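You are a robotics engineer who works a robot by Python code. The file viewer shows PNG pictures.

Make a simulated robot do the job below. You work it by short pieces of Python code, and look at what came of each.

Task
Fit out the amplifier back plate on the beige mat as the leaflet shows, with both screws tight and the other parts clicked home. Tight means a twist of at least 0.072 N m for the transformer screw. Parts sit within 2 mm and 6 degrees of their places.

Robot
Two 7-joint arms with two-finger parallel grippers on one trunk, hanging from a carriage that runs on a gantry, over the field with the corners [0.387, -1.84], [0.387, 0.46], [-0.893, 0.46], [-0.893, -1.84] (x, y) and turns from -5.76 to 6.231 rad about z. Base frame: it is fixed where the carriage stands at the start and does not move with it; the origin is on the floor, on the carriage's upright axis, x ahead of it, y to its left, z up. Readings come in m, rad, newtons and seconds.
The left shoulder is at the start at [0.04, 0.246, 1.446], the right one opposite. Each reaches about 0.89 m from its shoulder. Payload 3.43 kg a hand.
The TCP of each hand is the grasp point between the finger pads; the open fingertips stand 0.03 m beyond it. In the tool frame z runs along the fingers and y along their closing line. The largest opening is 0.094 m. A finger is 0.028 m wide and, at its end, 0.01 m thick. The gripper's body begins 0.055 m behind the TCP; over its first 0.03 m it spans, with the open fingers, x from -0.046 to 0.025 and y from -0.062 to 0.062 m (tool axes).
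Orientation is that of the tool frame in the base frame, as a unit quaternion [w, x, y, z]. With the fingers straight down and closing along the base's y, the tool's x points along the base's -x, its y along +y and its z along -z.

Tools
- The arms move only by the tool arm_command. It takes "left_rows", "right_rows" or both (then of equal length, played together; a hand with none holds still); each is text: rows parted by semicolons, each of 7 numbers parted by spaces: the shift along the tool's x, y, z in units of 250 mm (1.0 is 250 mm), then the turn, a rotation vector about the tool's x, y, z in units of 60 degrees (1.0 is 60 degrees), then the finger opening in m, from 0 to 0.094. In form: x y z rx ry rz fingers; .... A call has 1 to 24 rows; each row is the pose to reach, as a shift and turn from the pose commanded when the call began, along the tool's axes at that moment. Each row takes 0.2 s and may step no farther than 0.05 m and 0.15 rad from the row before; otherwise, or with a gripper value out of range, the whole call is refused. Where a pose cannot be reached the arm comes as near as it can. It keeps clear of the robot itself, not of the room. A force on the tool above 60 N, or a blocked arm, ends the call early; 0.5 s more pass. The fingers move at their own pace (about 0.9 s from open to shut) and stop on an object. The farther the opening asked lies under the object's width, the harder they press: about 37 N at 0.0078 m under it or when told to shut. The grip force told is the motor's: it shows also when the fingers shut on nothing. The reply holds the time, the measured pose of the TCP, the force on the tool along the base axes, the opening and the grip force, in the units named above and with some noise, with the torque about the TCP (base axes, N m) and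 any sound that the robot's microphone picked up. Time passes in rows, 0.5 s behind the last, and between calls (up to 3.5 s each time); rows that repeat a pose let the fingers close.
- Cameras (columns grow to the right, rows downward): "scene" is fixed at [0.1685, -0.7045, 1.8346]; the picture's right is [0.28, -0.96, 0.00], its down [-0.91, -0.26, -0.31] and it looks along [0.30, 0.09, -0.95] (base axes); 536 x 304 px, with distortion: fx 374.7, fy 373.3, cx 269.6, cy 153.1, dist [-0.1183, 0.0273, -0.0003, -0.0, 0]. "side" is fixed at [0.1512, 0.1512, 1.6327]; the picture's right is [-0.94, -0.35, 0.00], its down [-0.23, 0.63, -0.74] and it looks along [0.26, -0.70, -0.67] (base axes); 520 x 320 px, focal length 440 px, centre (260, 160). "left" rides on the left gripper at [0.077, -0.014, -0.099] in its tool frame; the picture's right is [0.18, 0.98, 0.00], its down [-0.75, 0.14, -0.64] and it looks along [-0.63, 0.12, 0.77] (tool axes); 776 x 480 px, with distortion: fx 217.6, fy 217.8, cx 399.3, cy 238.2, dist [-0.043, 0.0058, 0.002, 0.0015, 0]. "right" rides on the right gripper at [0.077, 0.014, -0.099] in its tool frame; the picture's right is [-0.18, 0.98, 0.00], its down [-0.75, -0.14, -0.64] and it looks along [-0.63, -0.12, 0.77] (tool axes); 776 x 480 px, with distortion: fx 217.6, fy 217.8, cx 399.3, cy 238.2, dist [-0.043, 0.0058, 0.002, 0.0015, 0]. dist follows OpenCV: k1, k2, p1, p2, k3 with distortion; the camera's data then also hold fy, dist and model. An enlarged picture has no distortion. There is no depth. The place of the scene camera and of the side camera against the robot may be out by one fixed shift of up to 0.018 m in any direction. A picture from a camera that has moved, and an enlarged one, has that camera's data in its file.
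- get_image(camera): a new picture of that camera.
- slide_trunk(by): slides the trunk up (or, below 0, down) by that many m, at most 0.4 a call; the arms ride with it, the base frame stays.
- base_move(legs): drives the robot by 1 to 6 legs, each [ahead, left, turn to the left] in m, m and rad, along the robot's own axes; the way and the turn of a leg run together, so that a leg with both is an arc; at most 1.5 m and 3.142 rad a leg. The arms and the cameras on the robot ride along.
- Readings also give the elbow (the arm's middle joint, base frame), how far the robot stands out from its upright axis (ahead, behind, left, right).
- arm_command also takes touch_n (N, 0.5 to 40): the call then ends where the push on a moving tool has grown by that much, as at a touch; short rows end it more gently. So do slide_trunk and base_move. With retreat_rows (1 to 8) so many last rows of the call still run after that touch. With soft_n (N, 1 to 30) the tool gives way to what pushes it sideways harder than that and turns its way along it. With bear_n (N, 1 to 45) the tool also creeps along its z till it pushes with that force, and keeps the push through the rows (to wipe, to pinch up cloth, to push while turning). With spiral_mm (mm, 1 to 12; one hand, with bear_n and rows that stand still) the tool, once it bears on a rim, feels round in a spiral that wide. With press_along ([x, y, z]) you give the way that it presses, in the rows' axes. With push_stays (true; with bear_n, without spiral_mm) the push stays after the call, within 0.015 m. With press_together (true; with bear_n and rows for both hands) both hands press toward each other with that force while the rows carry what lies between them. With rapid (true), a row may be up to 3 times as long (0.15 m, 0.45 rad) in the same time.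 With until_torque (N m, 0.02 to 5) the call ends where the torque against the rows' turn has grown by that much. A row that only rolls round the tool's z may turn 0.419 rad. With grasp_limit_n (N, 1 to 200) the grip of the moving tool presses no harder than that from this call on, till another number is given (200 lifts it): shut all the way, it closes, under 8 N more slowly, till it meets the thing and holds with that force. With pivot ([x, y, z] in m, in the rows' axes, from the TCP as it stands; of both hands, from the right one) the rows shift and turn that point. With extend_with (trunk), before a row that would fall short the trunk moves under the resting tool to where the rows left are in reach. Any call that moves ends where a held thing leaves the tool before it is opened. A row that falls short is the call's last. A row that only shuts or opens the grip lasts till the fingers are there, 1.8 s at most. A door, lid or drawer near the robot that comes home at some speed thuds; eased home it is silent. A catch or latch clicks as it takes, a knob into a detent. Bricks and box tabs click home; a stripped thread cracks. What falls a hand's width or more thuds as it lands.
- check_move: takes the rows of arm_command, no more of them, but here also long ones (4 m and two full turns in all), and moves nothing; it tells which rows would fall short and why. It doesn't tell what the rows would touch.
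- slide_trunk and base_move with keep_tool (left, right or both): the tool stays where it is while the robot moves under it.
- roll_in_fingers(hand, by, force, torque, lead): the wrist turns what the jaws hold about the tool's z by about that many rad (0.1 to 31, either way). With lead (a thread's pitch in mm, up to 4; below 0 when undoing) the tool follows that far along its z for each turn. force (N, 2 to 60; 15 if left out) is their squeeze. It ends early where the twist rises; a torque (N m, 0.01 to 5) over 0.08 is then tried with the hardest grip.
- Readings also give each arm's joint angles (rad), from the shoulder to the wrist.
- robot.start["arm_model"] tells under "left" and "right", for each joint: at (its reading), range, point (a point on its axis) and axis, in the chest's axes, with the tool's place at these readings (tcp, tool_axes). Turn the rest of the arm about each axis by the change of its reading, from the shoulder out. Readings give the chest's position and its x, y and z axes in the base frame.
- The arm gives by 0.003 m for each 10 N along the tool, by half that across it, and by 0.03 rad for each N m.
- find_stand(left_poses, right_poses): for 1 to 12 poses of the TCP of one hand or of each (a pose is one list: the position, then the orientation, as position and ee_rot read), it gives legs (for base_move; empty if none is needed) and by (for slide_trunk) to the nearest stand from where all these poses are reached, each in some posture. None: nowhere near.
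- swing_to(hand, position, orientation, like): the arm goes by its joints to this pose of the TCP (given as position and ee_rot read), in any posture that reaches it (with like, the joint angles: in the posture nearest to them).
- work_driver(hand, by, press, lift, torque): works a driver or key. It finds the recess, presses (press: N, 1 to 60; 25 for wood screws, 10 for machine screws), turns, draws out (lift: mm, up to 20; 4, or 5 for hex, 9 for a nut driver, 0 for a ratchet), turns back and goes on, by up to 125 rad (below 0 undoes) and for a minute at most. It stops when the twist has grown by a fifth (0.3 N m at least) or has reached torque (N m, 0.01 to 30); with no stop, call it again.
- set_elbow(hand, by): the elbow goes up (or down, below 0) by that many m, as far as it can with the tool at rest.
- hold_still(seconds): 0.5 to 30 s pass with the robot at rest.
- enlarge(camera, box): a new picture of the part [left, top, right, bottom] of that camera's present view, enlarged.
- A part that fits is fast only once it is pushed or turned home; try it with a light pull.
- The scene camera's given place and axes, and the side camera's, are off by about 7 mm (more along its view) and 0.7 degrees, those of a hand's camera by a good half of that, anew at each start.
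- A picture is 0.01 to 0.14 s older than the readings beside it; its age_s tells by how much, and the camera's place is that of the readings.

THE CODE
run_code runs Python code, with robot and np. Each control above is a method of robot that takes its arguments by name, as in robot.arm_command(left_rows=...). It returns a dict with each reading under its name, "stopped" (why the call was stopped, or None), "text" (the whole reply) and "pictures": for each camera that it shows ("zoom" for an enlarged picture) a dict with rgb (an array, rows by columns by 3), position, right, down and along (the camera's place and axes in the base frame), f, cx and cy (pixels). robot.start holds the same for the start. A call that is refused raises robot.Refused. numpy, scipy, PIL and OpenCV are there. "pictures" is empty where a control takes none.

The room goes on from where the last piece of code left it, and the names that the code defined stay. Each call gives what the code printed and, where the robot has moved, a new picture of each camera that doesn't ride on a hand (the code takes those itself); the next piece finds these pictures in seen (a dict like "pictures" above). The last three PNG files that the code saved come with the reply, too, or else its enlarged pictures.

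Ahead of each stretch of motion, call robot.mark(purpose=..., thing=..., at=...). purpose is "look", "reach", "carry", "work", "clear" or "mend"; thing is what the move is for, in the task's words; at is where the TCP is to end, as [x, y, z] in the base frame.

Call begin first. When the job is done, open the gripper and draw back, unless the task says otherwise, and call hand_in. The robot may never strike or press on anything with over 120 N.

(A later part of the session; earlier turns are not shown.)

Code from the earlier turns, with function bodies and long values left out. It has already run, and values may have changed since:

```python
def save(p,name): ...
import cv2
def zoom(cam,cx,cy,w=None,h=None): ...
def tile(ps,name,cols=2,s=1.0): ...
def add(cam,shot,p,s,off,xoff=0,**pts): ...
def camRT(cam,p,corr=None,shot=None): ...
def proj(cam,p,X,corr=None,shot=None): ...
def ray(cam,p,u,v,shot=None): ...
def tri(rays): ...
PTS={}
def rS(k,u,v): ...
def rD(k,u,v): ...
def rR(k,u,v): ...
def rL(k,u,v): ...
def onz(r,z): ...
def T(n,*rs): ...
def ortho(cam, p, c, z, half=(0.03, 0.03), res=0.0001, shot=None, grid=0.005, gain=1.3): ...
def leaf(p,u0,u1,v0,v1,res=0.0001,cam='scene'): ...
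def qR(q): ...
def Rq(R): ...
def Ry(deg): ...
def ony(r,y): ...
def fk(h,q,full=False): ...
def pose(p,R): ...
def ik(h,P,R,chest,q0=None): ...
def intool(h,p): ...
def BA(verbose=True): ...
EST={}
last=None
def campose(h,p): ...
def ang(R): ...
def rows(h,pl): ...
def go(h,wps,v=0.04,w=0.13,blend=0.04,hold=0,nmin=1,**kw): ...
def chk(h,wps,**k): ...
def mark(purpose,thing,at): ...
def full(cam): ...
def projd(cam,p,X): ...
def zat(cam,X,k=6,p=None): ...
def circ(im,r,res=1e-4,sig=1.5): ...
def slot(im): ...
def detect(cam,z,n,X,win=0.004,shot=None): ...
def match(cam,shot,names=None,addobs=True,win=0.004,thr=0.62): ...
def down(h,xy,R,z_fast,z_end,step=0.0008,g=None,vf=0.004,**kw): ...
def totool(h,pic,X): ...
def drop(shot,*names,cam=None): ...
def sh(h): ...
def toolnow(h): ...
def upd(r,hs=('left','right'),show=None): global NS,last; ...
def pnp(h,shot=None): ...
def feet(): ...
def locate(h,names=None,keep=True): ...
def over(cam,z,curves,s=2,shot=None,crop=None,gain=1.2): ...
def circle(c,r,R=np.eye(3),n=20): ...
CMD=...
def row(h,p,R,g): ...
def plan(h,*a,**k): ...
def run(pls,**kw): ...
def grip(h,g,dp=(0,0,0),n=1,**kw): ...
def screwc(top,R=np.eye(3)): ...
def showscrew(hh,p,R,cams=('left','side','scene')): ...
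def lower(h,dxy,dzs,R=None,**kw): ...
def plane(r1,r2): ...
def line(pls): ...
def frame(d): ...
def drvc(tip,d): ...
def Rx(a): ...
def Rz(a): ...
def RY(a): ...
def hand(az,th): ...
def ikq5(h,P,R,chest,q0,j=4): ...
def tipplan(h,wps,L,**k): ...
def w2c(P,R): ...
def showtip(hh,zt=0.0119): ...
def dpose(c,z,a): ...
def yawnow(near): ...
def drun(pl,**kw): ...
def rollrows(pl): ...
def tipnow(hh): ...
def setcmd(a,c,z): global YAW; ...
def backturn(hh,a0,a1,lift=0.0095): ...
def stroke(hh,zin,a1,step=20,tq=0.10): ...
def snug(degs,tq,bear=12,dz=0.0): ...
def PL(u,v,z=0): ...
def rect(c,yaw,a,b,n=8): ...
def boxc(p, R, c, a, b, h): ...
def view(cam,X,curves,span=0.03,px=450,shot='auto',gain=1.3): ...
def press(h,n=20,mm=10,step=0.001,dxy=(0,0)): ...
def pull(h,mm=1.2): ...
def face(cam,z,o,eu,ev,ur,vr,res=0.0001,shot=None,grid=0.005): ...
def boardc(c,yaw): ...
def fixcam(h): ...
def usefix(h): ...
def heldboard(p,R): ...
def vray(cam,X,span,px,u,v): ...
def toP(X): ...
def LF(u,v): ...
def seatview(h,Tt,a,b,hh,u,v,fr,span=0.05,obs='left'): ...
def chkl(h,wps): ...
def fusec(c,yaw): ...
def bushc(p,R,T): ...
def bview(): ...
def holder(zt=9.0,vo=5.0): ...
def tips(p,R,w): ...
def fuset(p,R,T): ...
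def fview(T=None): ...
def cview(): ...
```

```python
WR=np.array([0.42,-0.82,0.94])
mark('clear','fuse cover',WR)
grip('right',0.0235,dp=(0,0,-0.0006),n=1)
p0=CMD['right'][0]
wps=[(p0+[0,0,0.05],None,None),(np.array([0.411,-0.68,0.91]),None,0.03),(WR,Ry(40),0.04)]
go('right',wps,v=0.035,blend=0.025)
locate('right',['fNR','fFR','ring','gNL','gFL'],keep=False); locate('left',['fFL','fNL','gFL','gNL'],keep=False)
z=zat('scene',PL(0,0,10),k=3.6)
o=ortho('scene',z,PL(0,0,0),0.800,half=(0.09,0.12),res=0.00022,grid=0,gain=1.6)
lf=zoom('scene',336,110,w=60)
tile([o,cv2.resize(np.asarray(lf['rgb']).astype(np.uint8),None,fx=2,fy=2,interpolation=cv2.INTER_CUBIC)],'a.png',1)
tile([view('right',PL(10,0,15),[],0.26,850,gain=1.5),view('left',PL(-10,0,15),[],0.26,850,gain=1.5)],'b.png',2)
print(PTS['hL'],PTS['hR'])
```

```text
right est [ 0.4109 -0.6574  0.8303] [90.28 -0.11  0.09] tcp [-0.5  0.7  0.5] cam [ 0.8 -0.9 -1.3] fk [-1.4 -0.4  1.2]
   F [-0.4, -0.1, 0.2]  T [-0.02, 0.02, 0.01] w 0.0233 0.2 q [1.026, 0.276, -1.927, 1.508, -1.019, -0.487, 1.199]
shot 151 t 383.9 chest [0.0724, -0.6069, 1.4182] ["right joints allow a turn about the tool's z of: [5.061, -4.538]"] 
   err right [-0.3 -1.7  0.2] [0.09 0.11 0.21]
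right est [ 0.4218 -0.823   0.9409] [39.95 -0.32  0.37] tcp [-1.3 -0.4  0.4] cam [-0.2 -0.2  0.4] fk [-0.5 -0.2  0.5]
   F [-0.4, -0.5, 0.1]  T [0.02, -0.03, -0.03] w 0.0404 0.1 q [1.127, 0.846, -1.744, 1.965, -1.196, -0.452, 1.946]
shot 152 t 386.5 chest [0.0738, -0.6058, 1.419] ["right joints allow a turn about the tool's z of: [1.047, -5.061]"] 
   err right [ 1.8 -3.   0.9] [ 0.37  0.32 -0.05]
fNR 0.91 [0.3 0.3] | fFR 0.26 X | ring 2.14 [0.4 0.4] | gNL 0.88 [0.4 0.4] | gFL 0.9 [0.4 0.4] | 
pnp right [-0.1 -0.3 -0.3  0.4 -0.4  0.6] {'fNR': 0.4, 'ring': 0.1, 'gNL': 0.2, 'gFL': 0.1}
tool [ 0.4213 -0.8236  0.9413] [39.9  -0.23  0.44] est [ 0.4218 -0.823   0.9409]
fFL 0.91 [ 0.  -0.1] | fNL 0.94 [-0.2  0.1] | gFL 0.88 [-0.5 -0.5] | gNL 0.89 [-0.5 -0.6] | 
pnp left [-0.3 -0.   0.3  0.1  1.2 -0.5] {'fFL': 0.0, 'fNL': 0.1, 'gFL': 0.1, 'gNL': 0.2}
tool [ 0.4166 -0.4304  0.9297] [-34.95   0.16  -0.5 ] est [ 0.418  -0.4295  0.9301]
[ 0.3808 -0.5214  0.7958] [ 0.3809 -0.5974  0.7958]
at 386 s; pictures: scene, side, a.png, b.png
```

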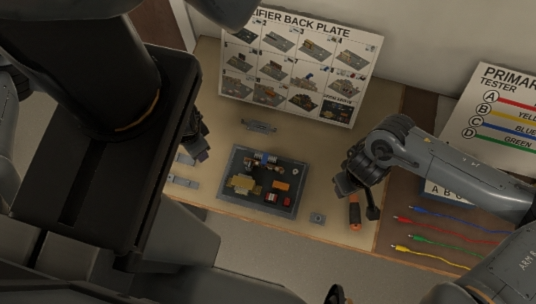

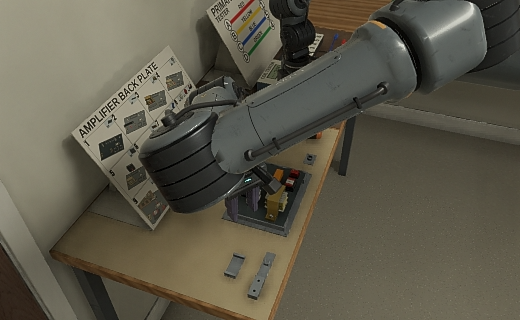

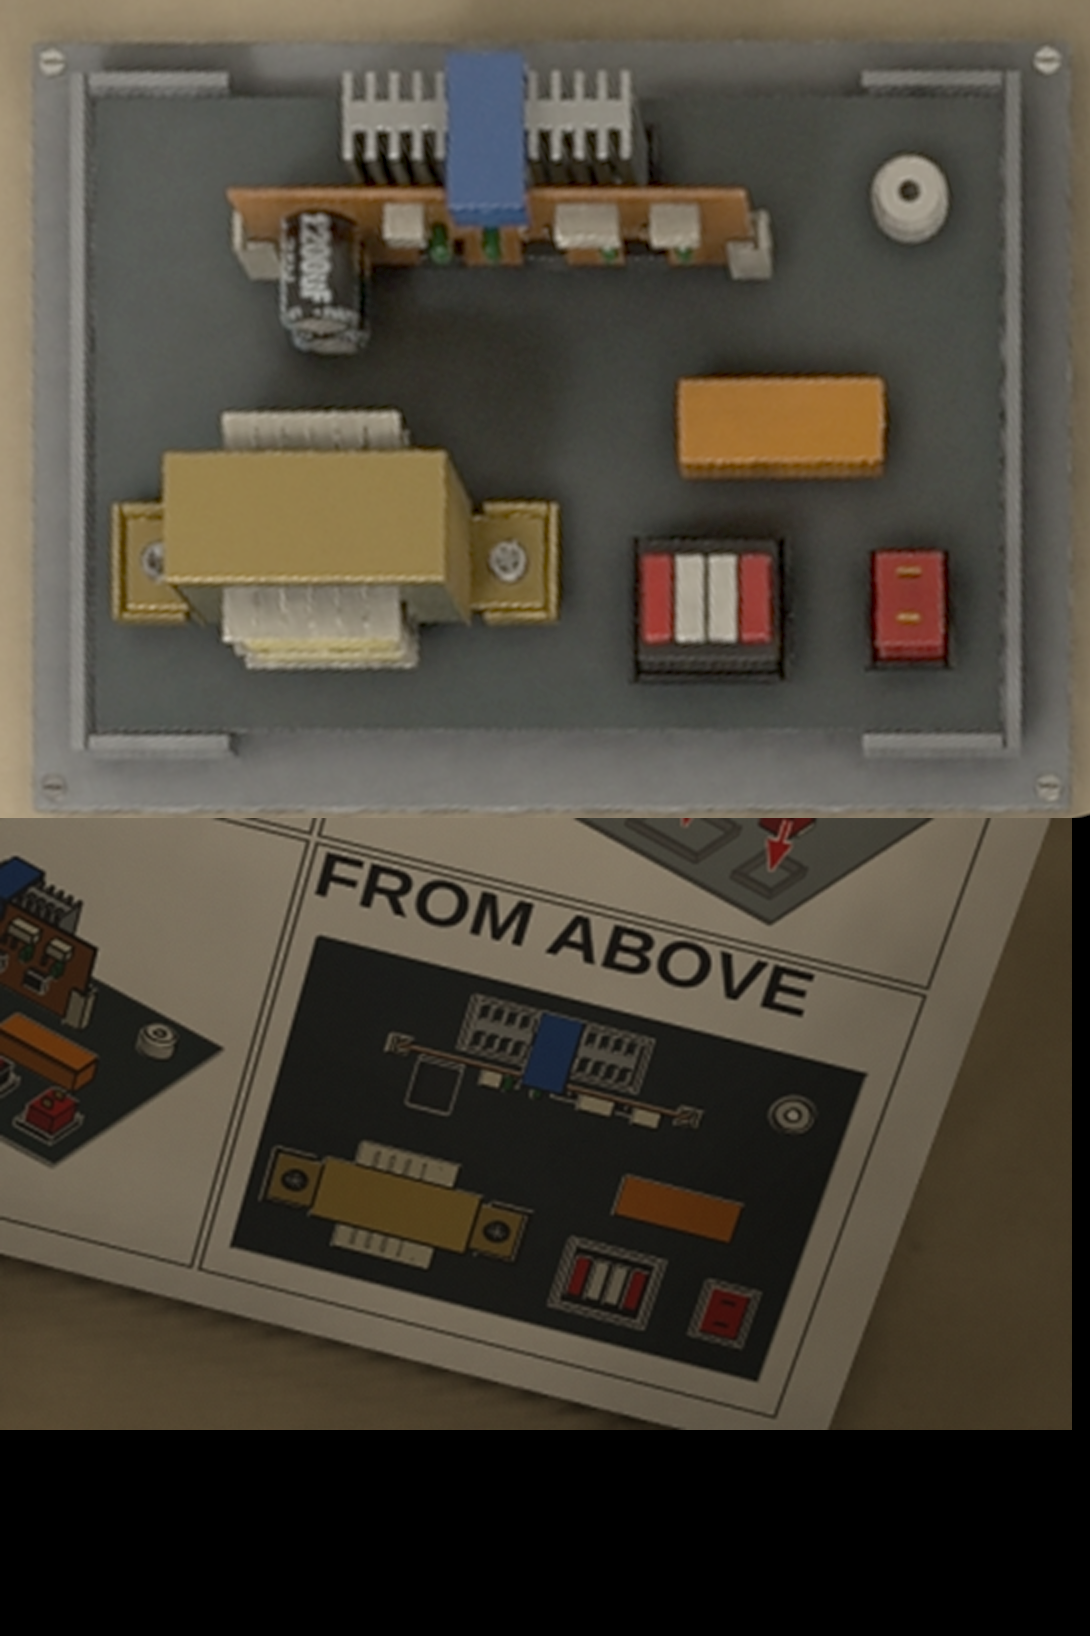

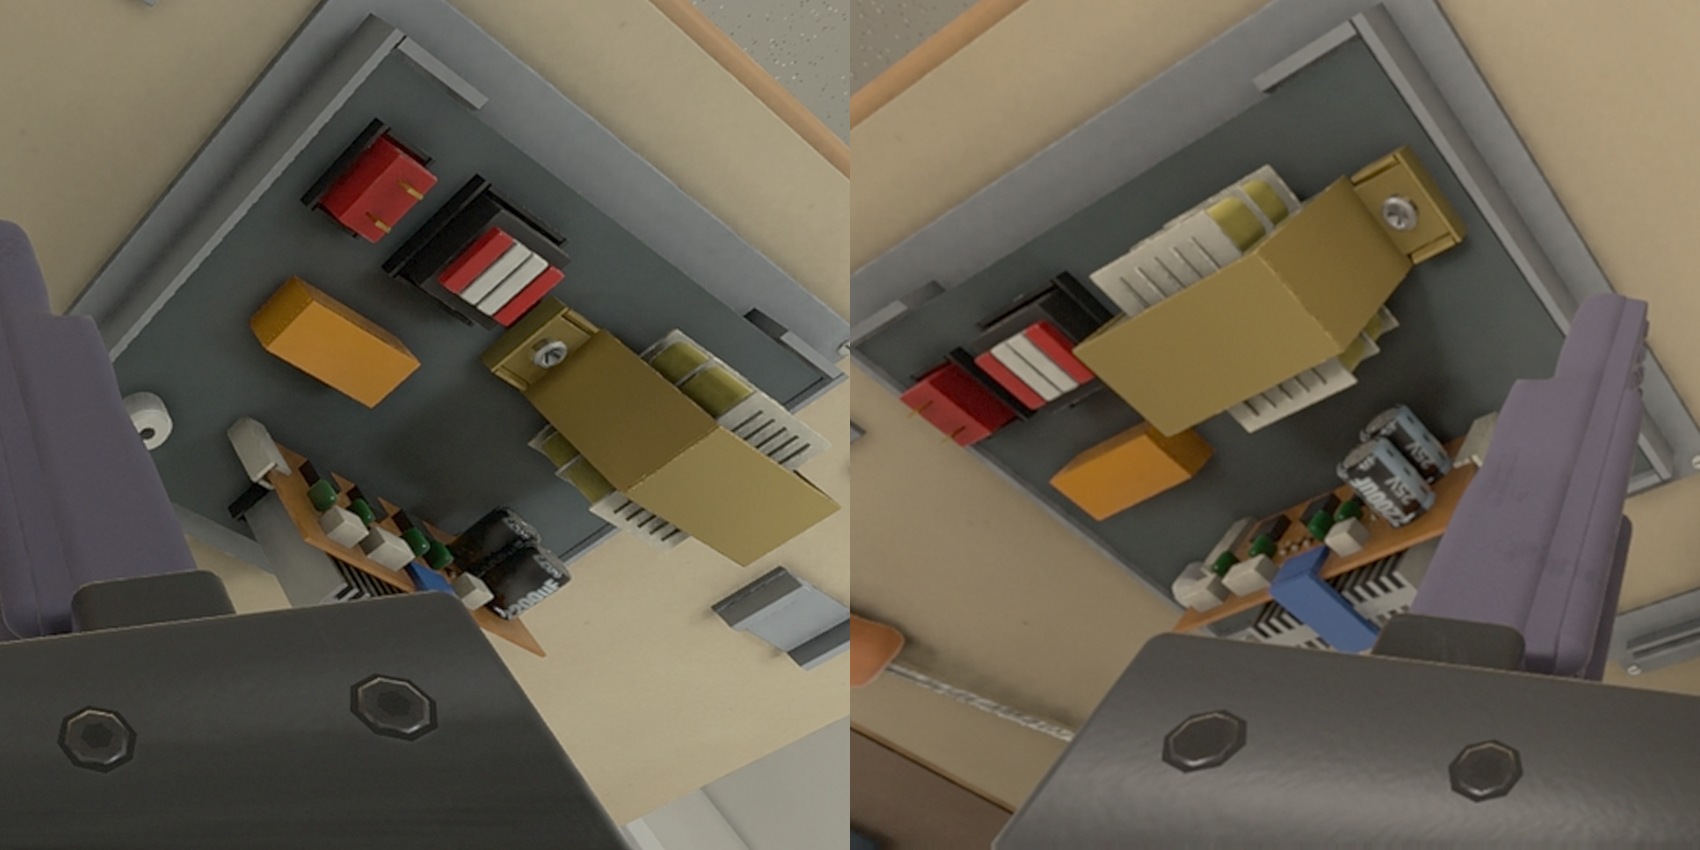

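```python
sL=PTS['hL']+[0,0,0.006]; sR=PTS['hR']+[0,0,0.006]
XS=PL(80,-44,8)
tile([view('left',sL,[],0.035,600,gain=1.5),view('right',sR,[],0.04,600,gain=1.5),view('side',sL,[],0.04,600,gain=1.5),
      view('right',XS,[],0.05,600,gain=1.7),view('side',XS,[],0.05,600,gain=1.7),view('left',XS,[],0.06,600,gain=1.7)],'a.png',3)
tile([robot.start['pictures']['scene'],full('scene')],'b.png',1,s=2.2)
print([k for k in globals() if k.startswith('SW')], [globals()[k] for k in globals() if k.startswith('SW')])
```

```text
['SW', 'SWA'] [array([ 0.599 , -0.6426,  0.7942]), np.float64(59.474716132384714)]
at 386 s; pictures: a.png, b.png
```

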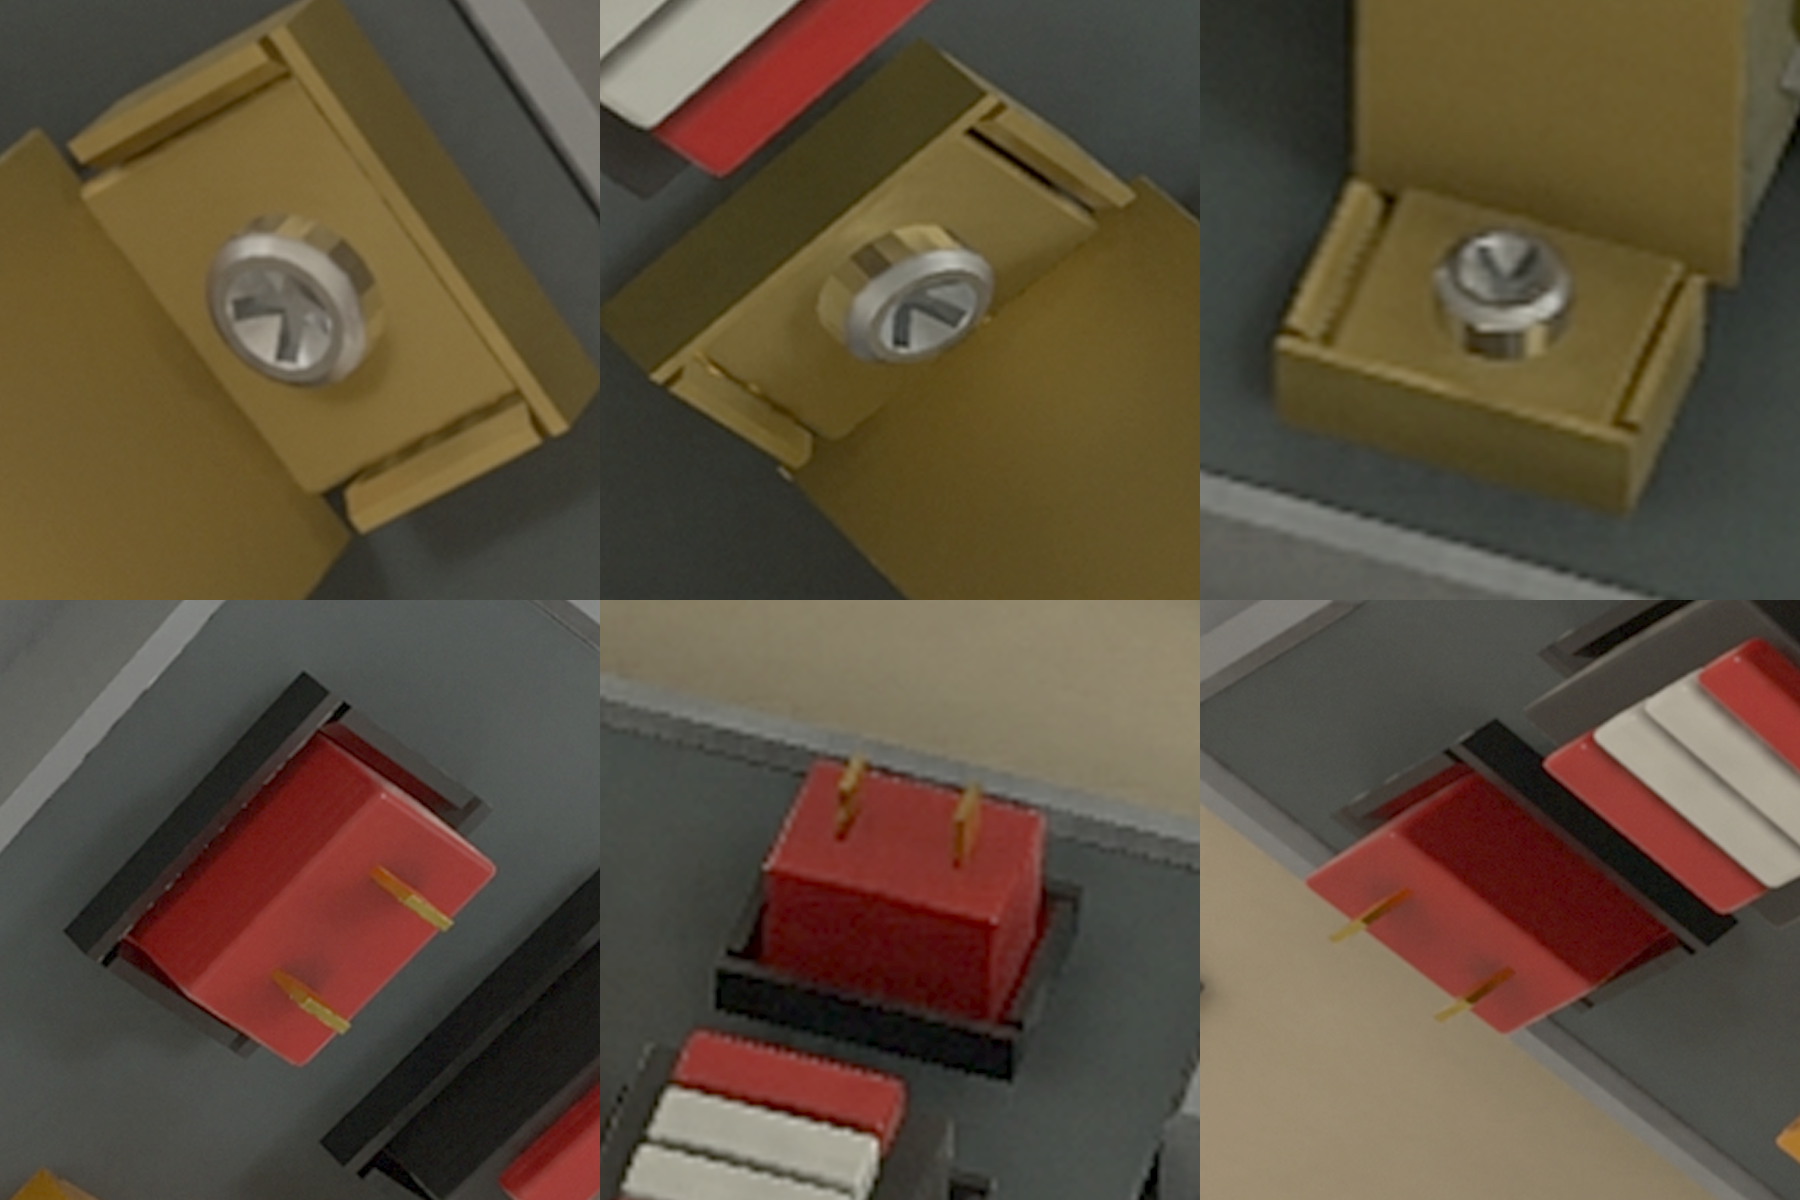

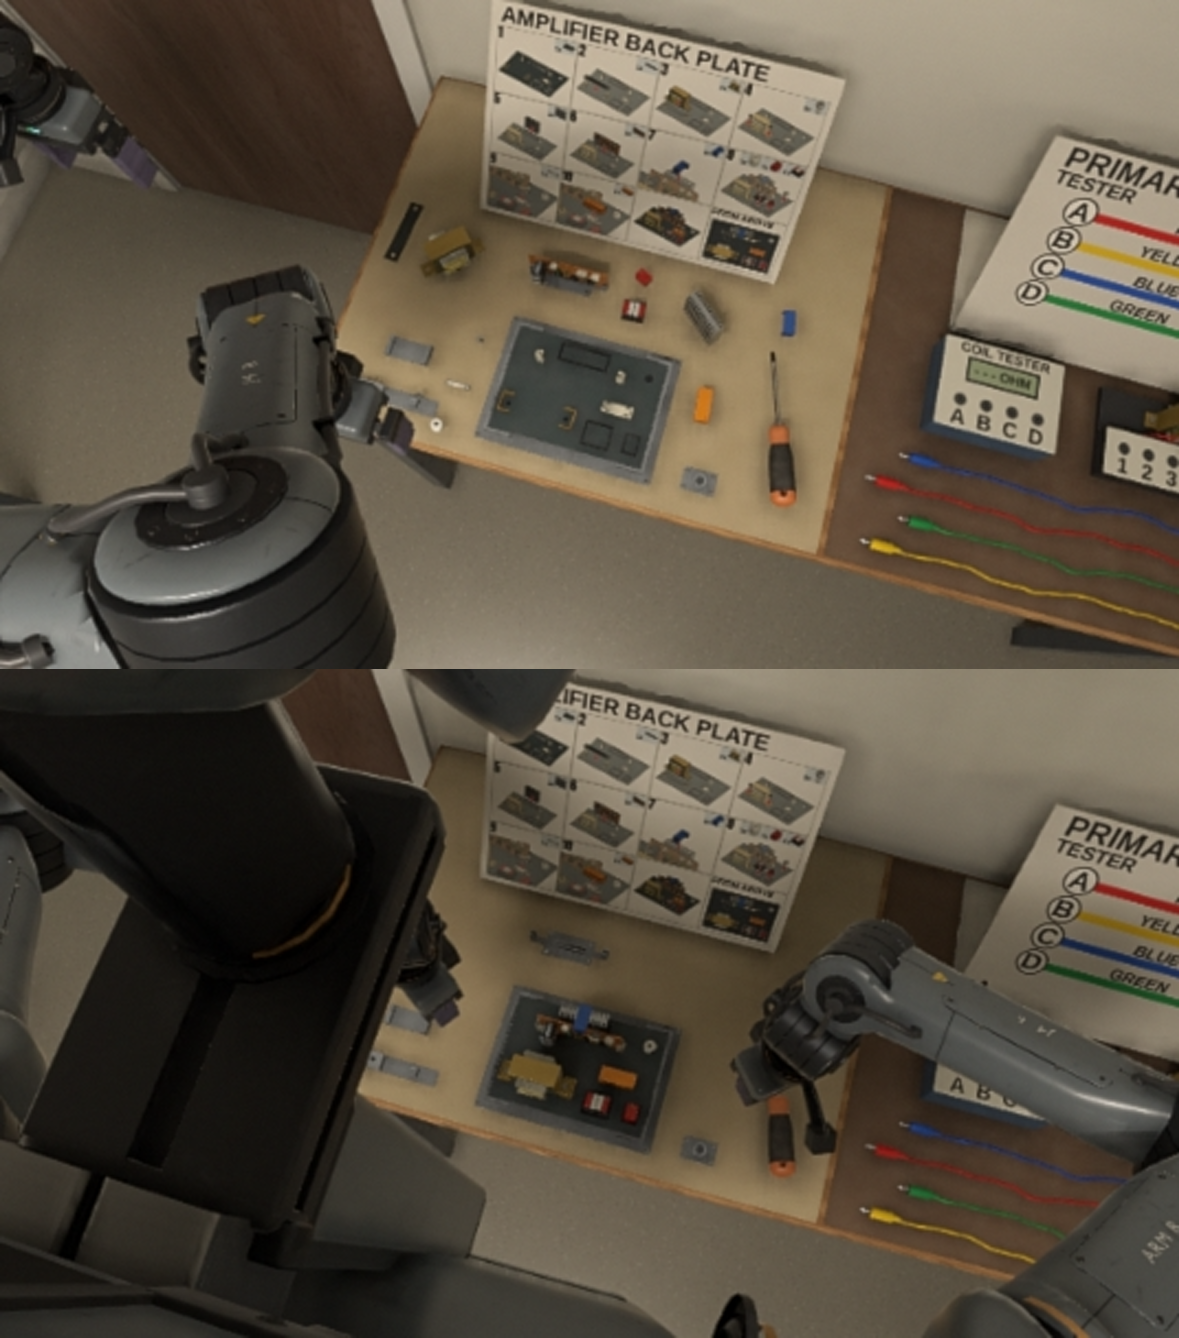

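```python
C=[((303,1066),(762,868),(1595,985)),((495,872),(997,918),(1395,833)),((383,795),(1045,817),(1307,882)),((192,993),(815,762),(1505,1034))]
P=np.array([toP(tri([vray('right',XS,0.05,600,*a),vray('side',XS,0.05,600,*b),vray('left',XS,0.06,600,*c)])) for a,b,c in C]); print(P,P.mean(0))
print(last['left_grip_width'],last['right_grip_width'],last['left_position'],last['right_position'])
tile([zoom('scene',268,180,w=110)],'a.png',1,s=1.6)
```

```text
[[ 72.7 -34.3  14.6]
 [ 73.3 -53.8  14.8]
 [ 86.5 -53.9  14.8]
 [ 86.4 -34.4  14.8]] [ 79.725 -44.1    14.75 ]
0.04 0.0404 [0.4178, -0.4297, 0.9302] [0.4205, -0.8234, 0.9413]
at 386 s; pictures: a.png
```

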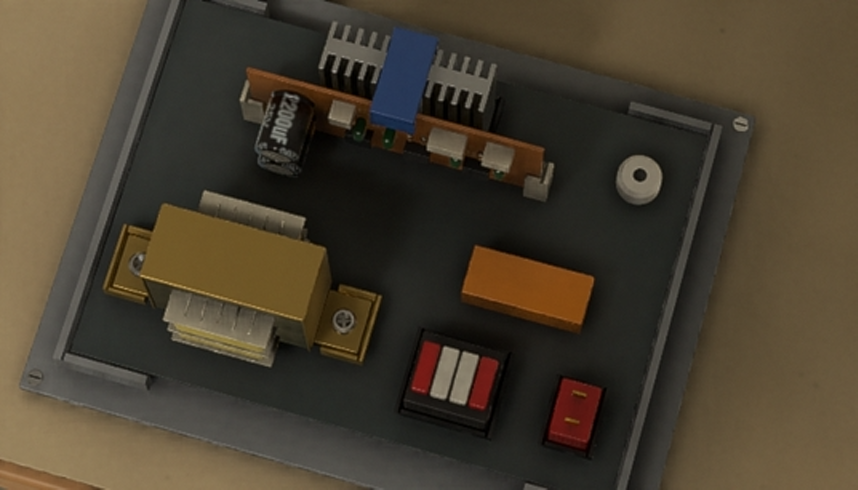

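Request:
hand_in()

```text
Handed in.
```

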